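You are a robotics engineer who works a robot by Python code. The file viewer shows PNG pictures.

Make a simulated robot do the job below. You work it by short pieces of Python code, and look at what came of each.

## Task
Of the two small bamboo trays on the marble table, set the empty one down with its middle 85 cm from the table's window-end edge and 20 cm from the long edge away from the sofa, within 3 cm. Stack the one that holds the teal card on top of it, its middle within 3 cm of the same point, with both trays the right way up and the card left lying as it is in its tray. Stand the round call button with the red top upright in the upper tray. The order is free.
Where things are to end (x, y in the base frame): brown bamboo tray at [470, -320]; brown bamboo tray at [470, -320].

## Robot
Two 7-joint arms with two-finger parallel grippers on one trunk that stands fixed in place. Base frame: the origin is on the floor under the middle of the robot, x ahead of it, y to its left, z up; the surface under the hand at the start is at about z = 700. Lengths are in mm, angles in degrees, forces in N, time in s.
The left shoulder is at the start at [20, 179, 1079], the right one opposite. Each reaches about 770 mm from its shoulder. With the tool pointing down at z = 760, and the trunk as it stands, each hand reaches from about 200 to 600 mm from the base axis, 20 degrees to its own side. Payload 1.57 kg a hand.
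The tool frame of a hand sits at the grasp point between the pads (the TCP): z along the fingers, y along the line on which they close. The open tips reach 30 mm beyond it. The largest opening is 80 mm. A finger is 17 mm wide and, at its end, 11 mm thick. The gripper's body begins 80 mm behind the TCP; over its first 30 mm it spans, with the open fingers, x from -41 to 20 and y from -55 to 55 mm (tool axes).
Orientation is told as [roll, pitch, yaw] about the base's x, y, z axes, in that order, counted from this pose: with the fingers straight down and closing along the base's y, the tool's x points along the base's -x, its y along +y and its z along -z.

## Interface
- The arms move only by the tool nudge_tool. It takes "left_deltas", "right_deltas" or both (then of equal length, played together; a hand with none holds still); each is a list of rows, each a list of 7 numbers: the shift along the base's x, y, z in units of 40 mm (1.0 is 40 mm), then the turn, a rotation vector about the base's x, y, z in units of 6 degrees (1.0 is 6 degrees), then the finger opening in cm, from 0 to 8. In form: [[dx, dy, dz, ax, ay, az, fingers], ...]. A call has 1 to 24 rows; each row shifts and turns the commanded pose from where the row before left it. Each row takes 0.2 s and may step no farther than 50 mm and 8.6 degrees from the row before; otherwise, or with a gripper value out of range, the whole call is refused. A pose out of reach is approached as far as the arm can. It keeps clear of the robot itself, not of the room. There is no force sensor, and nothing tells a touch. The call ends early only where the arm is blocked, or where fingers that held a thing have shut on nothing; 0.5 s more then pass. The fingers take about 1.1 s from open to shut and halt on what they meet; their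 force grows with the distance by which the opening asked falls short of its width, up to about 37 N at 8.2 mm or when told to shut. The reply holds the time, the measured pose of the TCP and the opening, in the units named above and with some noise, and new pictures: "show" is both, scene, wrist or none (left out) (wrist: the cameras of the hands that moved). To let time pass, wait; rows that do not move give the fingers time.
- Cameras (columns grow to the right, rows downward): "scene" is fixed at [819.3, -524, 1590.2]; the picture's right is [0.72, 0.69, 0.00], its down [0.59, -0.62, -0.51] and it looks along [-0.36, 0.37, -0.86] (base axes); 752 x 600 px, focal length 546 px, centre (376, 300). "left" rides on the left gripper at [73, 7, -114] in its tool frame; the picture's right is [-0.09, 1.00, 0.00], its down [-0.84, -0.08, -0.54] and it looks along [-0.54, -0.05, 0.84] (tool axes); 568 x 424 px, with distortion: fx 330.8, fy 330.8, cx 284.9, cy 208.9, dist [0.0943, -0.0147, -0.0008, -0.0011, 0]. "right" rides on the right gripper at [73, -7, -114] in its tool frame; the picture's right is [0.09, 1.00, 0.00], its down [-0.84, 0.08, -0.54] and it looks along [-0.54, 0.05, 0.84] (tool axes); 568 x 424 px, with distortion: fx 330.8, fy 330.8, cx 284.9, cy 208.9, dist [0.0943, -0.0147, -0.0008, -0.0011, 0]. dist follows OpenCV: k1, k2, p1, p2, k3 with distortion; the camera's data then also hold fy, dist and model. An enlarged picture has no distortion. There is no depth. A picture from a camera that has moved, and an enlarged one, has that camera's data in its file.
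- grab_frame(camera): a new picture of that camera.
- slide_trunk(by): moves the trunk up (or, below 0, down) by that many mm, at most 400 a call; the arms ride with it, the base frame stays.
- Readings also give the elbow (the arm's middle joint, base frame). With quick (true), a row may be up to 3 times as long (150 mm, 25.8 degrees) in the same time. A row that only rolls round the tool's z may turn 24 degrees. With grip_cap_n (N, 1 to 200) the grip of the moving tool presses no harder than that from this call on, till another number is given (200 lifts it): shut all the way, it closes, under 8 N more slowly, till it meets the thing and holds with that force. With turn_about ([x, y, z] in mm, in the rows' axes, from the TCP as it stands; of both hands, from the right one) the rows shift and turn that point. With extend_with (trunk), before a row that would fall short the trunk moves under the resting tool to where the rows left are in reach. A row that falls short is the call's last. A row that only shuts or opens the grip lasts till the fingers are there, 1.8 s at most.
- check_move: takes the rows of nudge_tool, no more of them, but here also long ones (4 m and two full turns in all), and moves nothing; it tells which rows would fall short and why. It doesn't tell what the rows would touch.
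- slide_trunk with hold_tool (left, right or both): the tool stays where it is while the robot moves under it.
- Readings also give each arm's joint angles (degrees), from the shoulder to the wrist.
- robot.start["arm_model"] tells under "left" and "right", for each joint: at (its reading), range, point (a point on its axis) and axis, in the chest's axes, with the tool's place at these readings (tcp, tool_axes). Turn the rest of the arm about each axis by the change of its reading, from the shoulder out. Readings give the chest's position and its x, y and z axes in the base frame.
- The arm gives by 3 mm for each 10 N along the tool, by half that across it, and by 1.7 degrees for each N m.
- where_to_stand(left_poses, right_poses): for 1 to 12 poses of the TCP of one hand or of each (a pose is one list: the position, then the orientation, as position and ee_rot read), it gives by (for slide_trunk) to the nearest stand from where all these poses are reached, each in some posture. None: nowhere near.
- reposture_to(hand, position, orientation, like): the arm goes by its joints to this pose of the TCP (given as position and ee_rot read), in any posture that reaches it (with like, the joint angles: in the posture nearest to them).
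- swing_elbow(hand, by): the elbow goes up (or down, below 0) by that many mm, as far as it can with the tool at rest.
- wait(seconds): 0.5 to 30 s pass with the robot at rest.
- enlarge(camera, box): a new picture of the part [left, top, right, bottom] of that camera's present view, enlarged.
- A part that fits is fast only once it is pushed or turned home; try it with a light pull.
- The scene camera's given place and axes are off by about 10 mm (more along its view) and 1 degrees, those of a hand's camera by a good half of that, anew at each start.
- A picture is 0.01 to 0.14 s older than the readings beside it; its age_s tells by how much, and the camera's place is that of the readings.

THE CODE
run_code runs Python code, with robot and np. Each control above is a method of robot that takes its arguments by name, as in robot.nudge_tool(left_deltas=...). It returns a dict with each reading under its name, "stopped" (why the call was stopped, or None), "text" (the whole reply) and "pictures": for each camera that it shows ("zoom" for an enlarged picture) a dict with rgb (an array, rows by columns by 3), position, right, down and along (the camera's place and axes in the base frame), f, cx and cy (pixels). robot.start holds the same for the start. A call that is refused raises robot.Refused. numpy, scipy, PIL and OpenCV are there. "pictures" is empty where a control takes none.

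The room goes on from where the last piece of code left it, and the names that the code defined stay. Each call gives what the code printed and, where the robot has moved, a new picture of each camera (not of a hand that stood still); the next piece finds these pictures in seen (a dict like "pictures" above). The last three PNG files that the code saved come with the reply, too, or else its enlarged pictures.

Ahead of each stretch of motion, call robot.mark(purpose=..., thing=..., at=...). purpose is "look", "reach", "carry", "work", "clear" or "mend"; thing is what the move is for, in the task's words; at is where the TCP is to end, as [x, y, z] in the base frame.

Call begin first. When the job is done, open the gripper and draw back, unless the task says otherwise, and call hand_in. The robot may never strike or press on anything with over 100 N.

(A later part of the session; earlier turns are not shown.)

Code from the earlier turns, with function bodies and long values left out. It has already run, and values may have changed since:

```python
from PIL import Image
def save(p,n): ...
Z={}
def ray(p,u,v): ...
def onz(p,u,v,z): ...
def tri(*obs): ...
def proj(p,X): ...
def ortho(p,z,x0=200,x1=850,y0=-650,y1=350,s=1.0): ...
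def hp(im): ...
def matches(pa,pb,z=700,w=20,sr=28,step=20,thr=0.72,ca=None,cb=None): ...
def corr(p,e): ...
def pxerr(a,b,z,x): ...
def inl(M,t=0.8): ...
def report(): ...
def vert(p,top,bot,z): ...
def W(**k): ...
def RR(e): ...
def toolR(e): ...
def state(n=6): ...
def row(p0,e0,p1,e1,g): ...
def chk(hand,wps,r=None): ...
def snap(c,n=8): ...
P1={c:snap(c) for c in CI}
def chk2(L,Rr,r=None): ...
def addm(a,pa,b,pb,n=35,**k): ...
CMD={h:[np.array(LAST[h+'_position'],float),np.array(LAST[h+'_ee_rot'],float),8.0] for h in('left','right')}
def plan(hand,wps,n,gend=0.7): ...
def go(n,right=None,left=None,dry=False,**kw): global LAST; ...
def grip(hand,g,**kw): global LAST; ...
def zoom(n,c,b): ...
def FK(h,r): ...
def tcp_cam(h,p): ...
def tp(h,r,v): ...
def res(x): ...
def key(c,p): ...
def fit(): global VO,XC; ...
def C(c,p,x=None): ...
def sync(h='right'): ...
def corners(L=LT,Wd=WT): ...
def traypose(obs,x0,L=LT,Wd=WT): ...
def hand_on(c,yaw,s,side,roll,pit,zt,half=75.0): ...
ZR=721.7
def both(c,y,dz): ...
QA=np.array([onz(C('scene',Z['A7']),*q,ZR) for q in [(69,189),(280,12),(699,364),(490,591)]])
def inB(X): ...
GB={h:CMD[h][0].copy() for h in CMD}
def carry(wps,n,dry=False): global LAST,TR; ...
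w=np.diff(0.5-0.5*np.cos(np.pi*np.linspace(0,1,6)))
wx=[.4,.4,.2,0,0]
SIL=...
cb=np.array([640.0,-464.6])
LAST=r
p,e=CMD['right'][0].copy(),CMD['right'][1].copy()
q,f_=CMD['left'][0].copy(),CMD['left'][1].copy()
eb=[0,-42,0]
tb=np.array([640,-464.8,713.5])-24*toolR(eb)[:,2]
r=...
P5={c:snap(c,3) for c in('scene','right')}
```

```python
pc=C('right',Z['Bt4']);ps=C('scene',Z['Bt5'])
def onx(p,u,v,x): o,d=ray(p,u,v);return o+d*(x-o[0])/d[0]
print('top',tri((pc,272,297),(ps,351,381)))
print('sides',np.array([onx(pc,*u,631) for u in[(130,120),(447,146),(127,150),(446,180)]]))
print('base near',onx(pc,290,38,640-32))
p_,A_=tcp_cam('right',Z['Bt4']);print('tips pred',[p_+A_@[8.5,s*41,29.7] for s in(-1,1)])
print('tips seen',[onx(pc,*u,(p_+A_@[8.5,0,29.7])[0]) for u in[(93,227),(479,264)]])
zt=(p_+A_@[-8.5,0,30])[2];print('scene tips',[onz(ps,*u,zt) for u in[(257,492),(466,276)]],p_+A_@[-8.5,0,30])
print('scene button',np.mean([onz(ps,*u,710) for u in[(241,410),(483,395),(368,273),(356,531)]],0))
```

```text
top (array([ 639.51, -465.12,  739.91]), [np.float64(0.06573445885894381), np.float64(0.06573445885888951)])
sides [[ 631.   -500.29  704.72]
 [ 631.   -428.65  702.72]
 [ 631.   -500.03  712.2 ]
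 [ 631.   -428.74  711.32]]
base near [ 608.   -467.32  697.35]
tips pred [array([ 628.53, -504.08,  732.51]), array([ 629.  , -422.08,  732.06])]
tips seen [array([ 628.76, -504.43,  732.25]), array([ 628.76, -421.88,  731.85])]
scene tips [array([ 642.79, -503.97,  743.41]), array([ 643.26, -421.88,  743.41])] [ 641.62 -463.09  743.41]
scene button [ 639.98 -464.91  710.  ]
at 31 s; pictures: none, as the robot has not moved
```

```python
w=np.diff(0.5-0.5*np.cos(np.pi*np.linspace(0,1,6)));wy=[.5,.5,0,0,0]
r=robot.nudge_tool(right_deltas=[[float(8.8/40*a),-1.5/40*b,float(-29/40*a),0,0,0,8] for a,b in zip(w,wy)]);LAST=r
print(sync(),r['right_ee_rot'],r['stopped'])
_=zoom('Bt6','right',[170,80,420,270]);_=zoom('Bt7','scene',[240,430,390,550])
```

```text
[ 625.81 -466.18  730.22] [-0.7, -41.9, 0.1] None
at 32 s; pictures: scene, right, zBt6.png, zBt7.png
```

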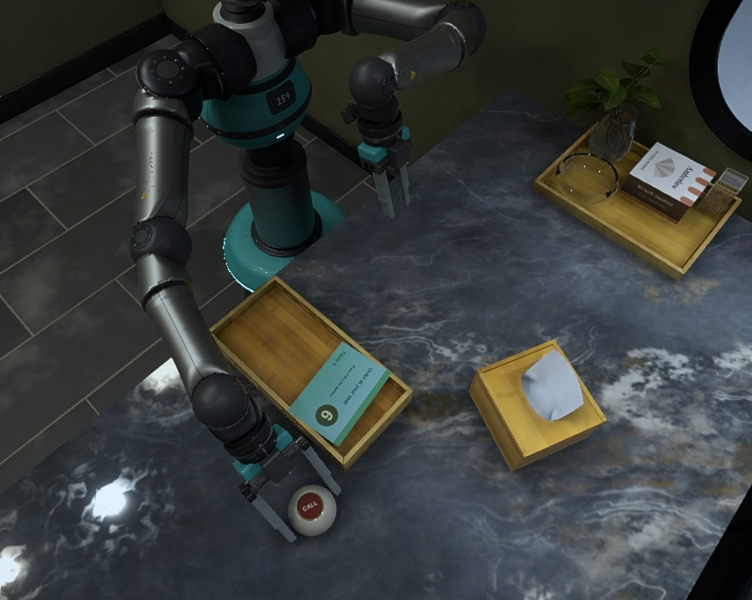

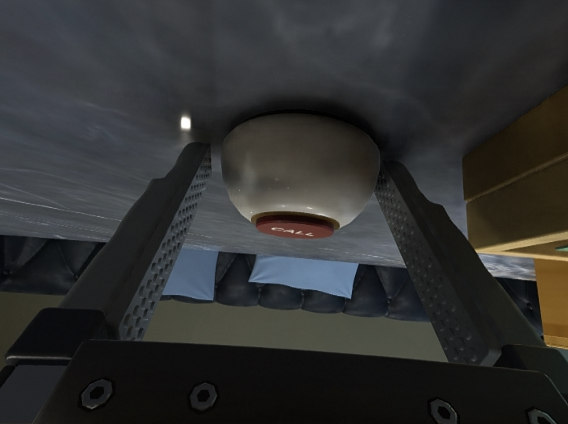

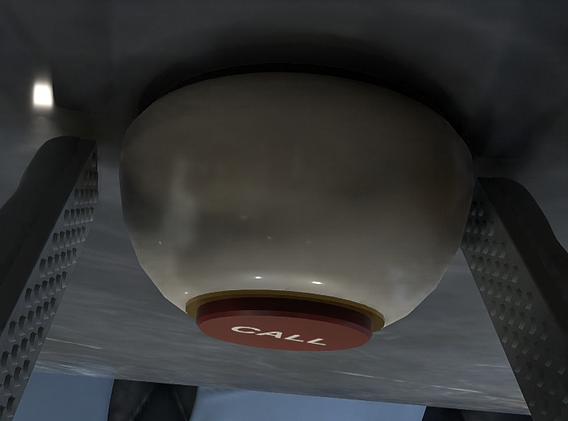

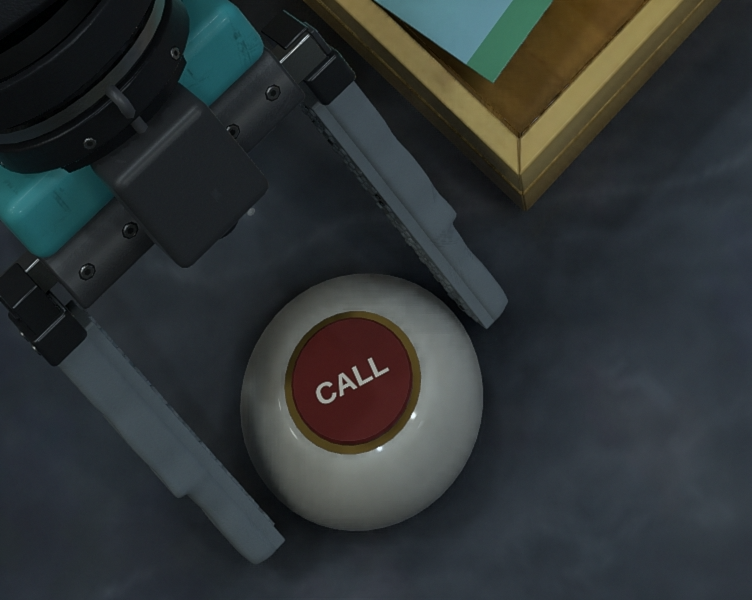

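```python
r=robot.nudge_tool(right_deltas=[[0,1.5/40,0,0,0,0,7.6],[0,0,0,0,0,0,0]],grip_cap_n=22);LAST=r
p=sync().copy();CMD['right'][1]=np.array(eb,float);CMD['right'][2]=0;print(p,r['right_gripper_width'],r['stopped'])
_=zoom('Bt8','right',[170,80,420,270])
if 66<r['right_gripper_width']<76:
    tp_=np.array([392,-315,p[2]+26.3])
    robot.mark(purpose='carry',thing='round call button',at=[float(v) for v in tp_])
    r=go(20,right=[(p+[-15,0,50],eb,0),([470,-425,808],eb,0),(tp_+[1,-4,38],eb,0),(tp_,eb,0)])
    print(sync());_=zoom('Bt9','right',[170,80,420,270])
```

```text
[ 625.06 -465.14  730.06] 70.3 None
right cmd [ 392.   -315.    756.36] is [392.9, -311.3, 758.4] [-0.4, -42.2, 0.4] 70.3 [51.1, 92.2, -62.7, 134.5, 47.5, -53.1, 57.6] [40.4, -470.4, 960.6]
stopped None chest [0.1, 0.7, 958.6]
[ 392.59 -311.07  758.15]
at 37 s; pictures: scene, right, zBt8.png, zBt9.png
```

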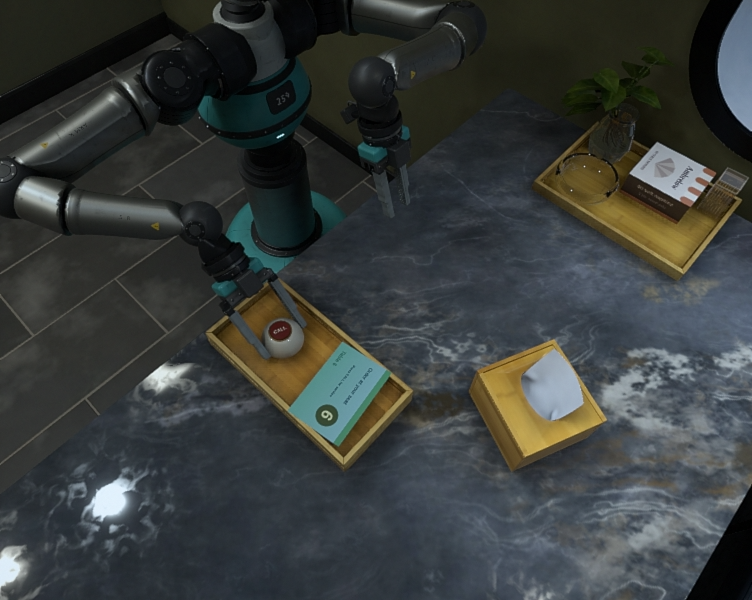

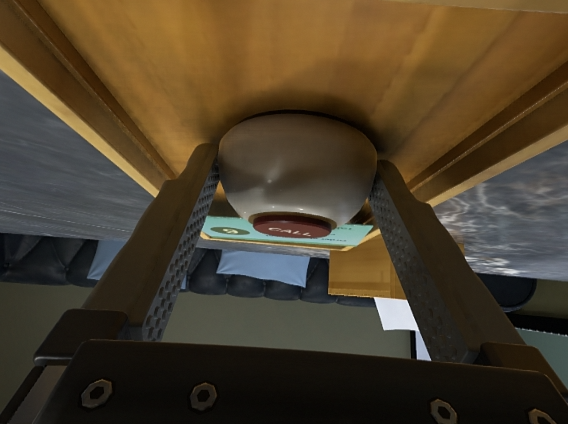

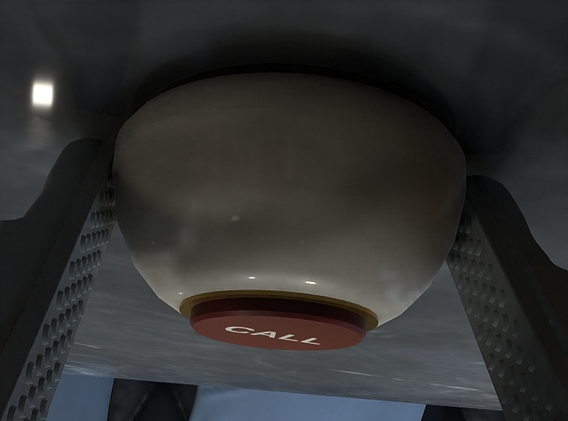

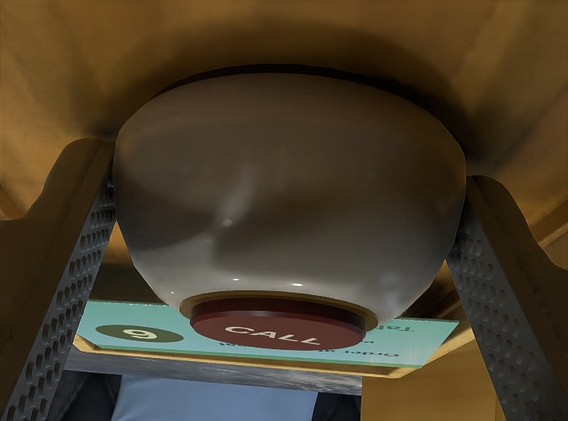

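```python
r=robot.nudge_tool(right_deltas=[[0,0,-2/40,0,0,0,0]]);LAST=r;print(sync())
robot.mark(purpose='clear',thing='round call button',at=[360,-335,875])
r=grip('right',8);p=sync().copy()
r=go(9,right=[(p+[-6,0,45],eb,8),([360,-335,875],[0,-25,0],8)])
_=zoom('F1','scene',[190,262,425,472]);Pf=snap('scene',4)
d=np.abs(Pf['rgb'].astype(int)-P1['scene']['rgb'].astype(int)).clip(0,60)*4
Image.fromarray(d.astype(np.uint8)).save('diff.png')
```

```text
[ 392.42 -311.31  757.37]
[391.7, -313.3, 756.0] [-0.4, -42.4, 0.4] 79.9 None
right cmd [ 360. -335.  875.] is [359.5, -335.2, 874.4] [-0.3, -24.8, 0.4] 80.1 [65.6, 87.0, -41.4, 124.0, 87.6, -90.7, 35.5] [59.0, -468.0, 963.5]
stopped None chest [0.4, 0.6, 958.6]
at 40 s; pictures: scene, right, zF1.png, diff.png
```

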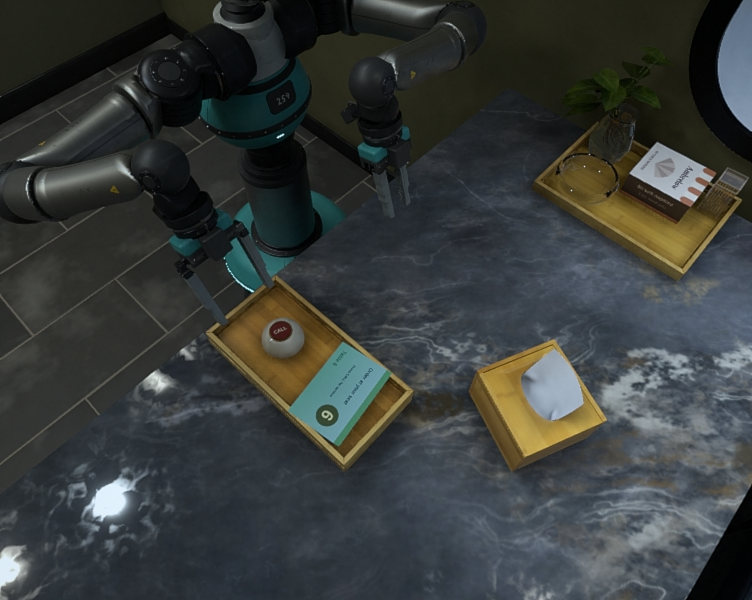

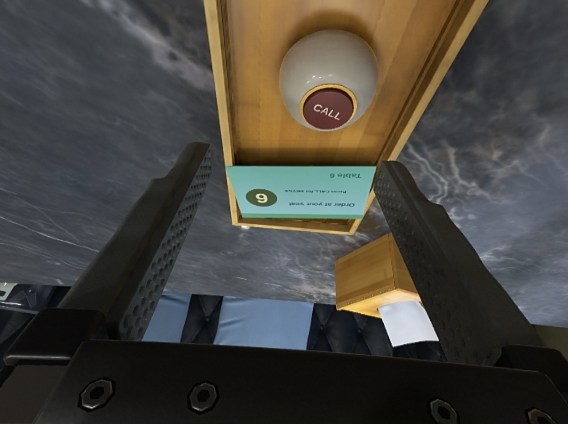

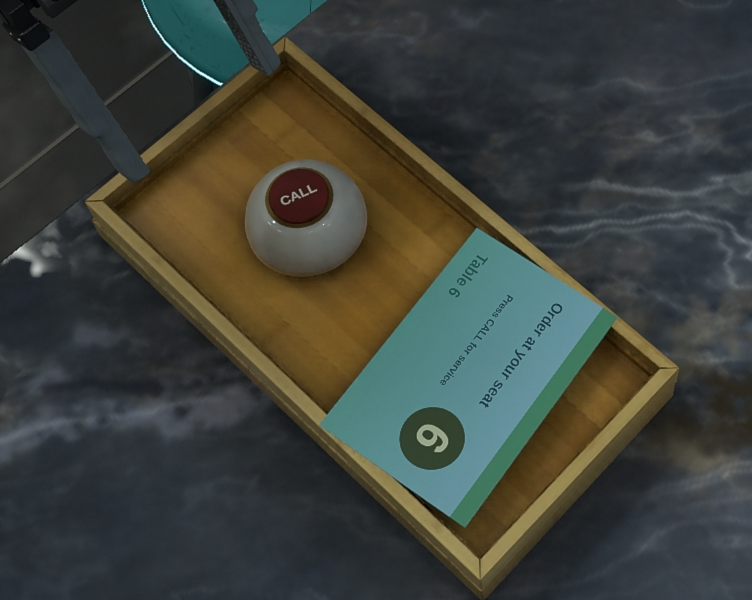

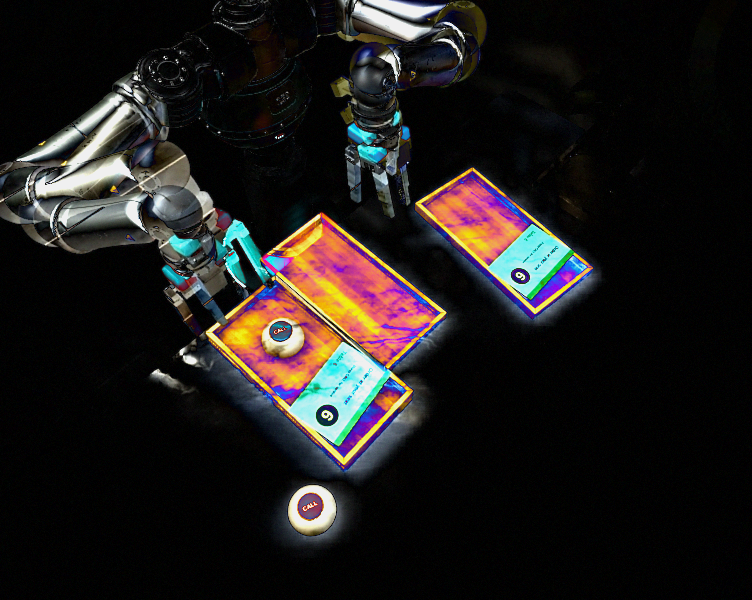

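```python
pf=C('scene',Z['F1']);Q=np.array([onz(pf,*q,ZR+20.4) for q in [(85,203),(285,36),(679,368),(482,578)]]);c=Q.mean(0);y=np.degrees(np.arctan2(*(Q[2]+Q[3]-Q[0]-Q[1])[1::-1]));print('upper',c,y,'lower',QA.mean(0))
print('card now',RR([0,0,-y]).apply([onz(pf,*q,ZR+20.4)-c for q in[(320,425),(477,228),(617,316),(466,527)]])[:,:2])
print('card at start',inB([onz(C('scene',Z['B']),*q,ZR) for q in [(316,389),(468,237),(615,336),(465,496)]])[:,:2])
```

```text
upper [ 467.7  -311.65  742.1 ] 0.9954960230104996 lower [ 468.   -313.66  721.7 ]
card now [[ 40.53 -80.14]
 [ 19.76  65.75]
 [118.41  79.74]
 [139.72 -66.11]]
card at start [[ 41.46 -77.66]
 [ 19.78  66.68]
 [119.7   79.48]
 [139.87 -63.81]]
at 40 s; pictures: none, as the robot has not moved
```

Request:
hand_in()

```text
Handed in.
```

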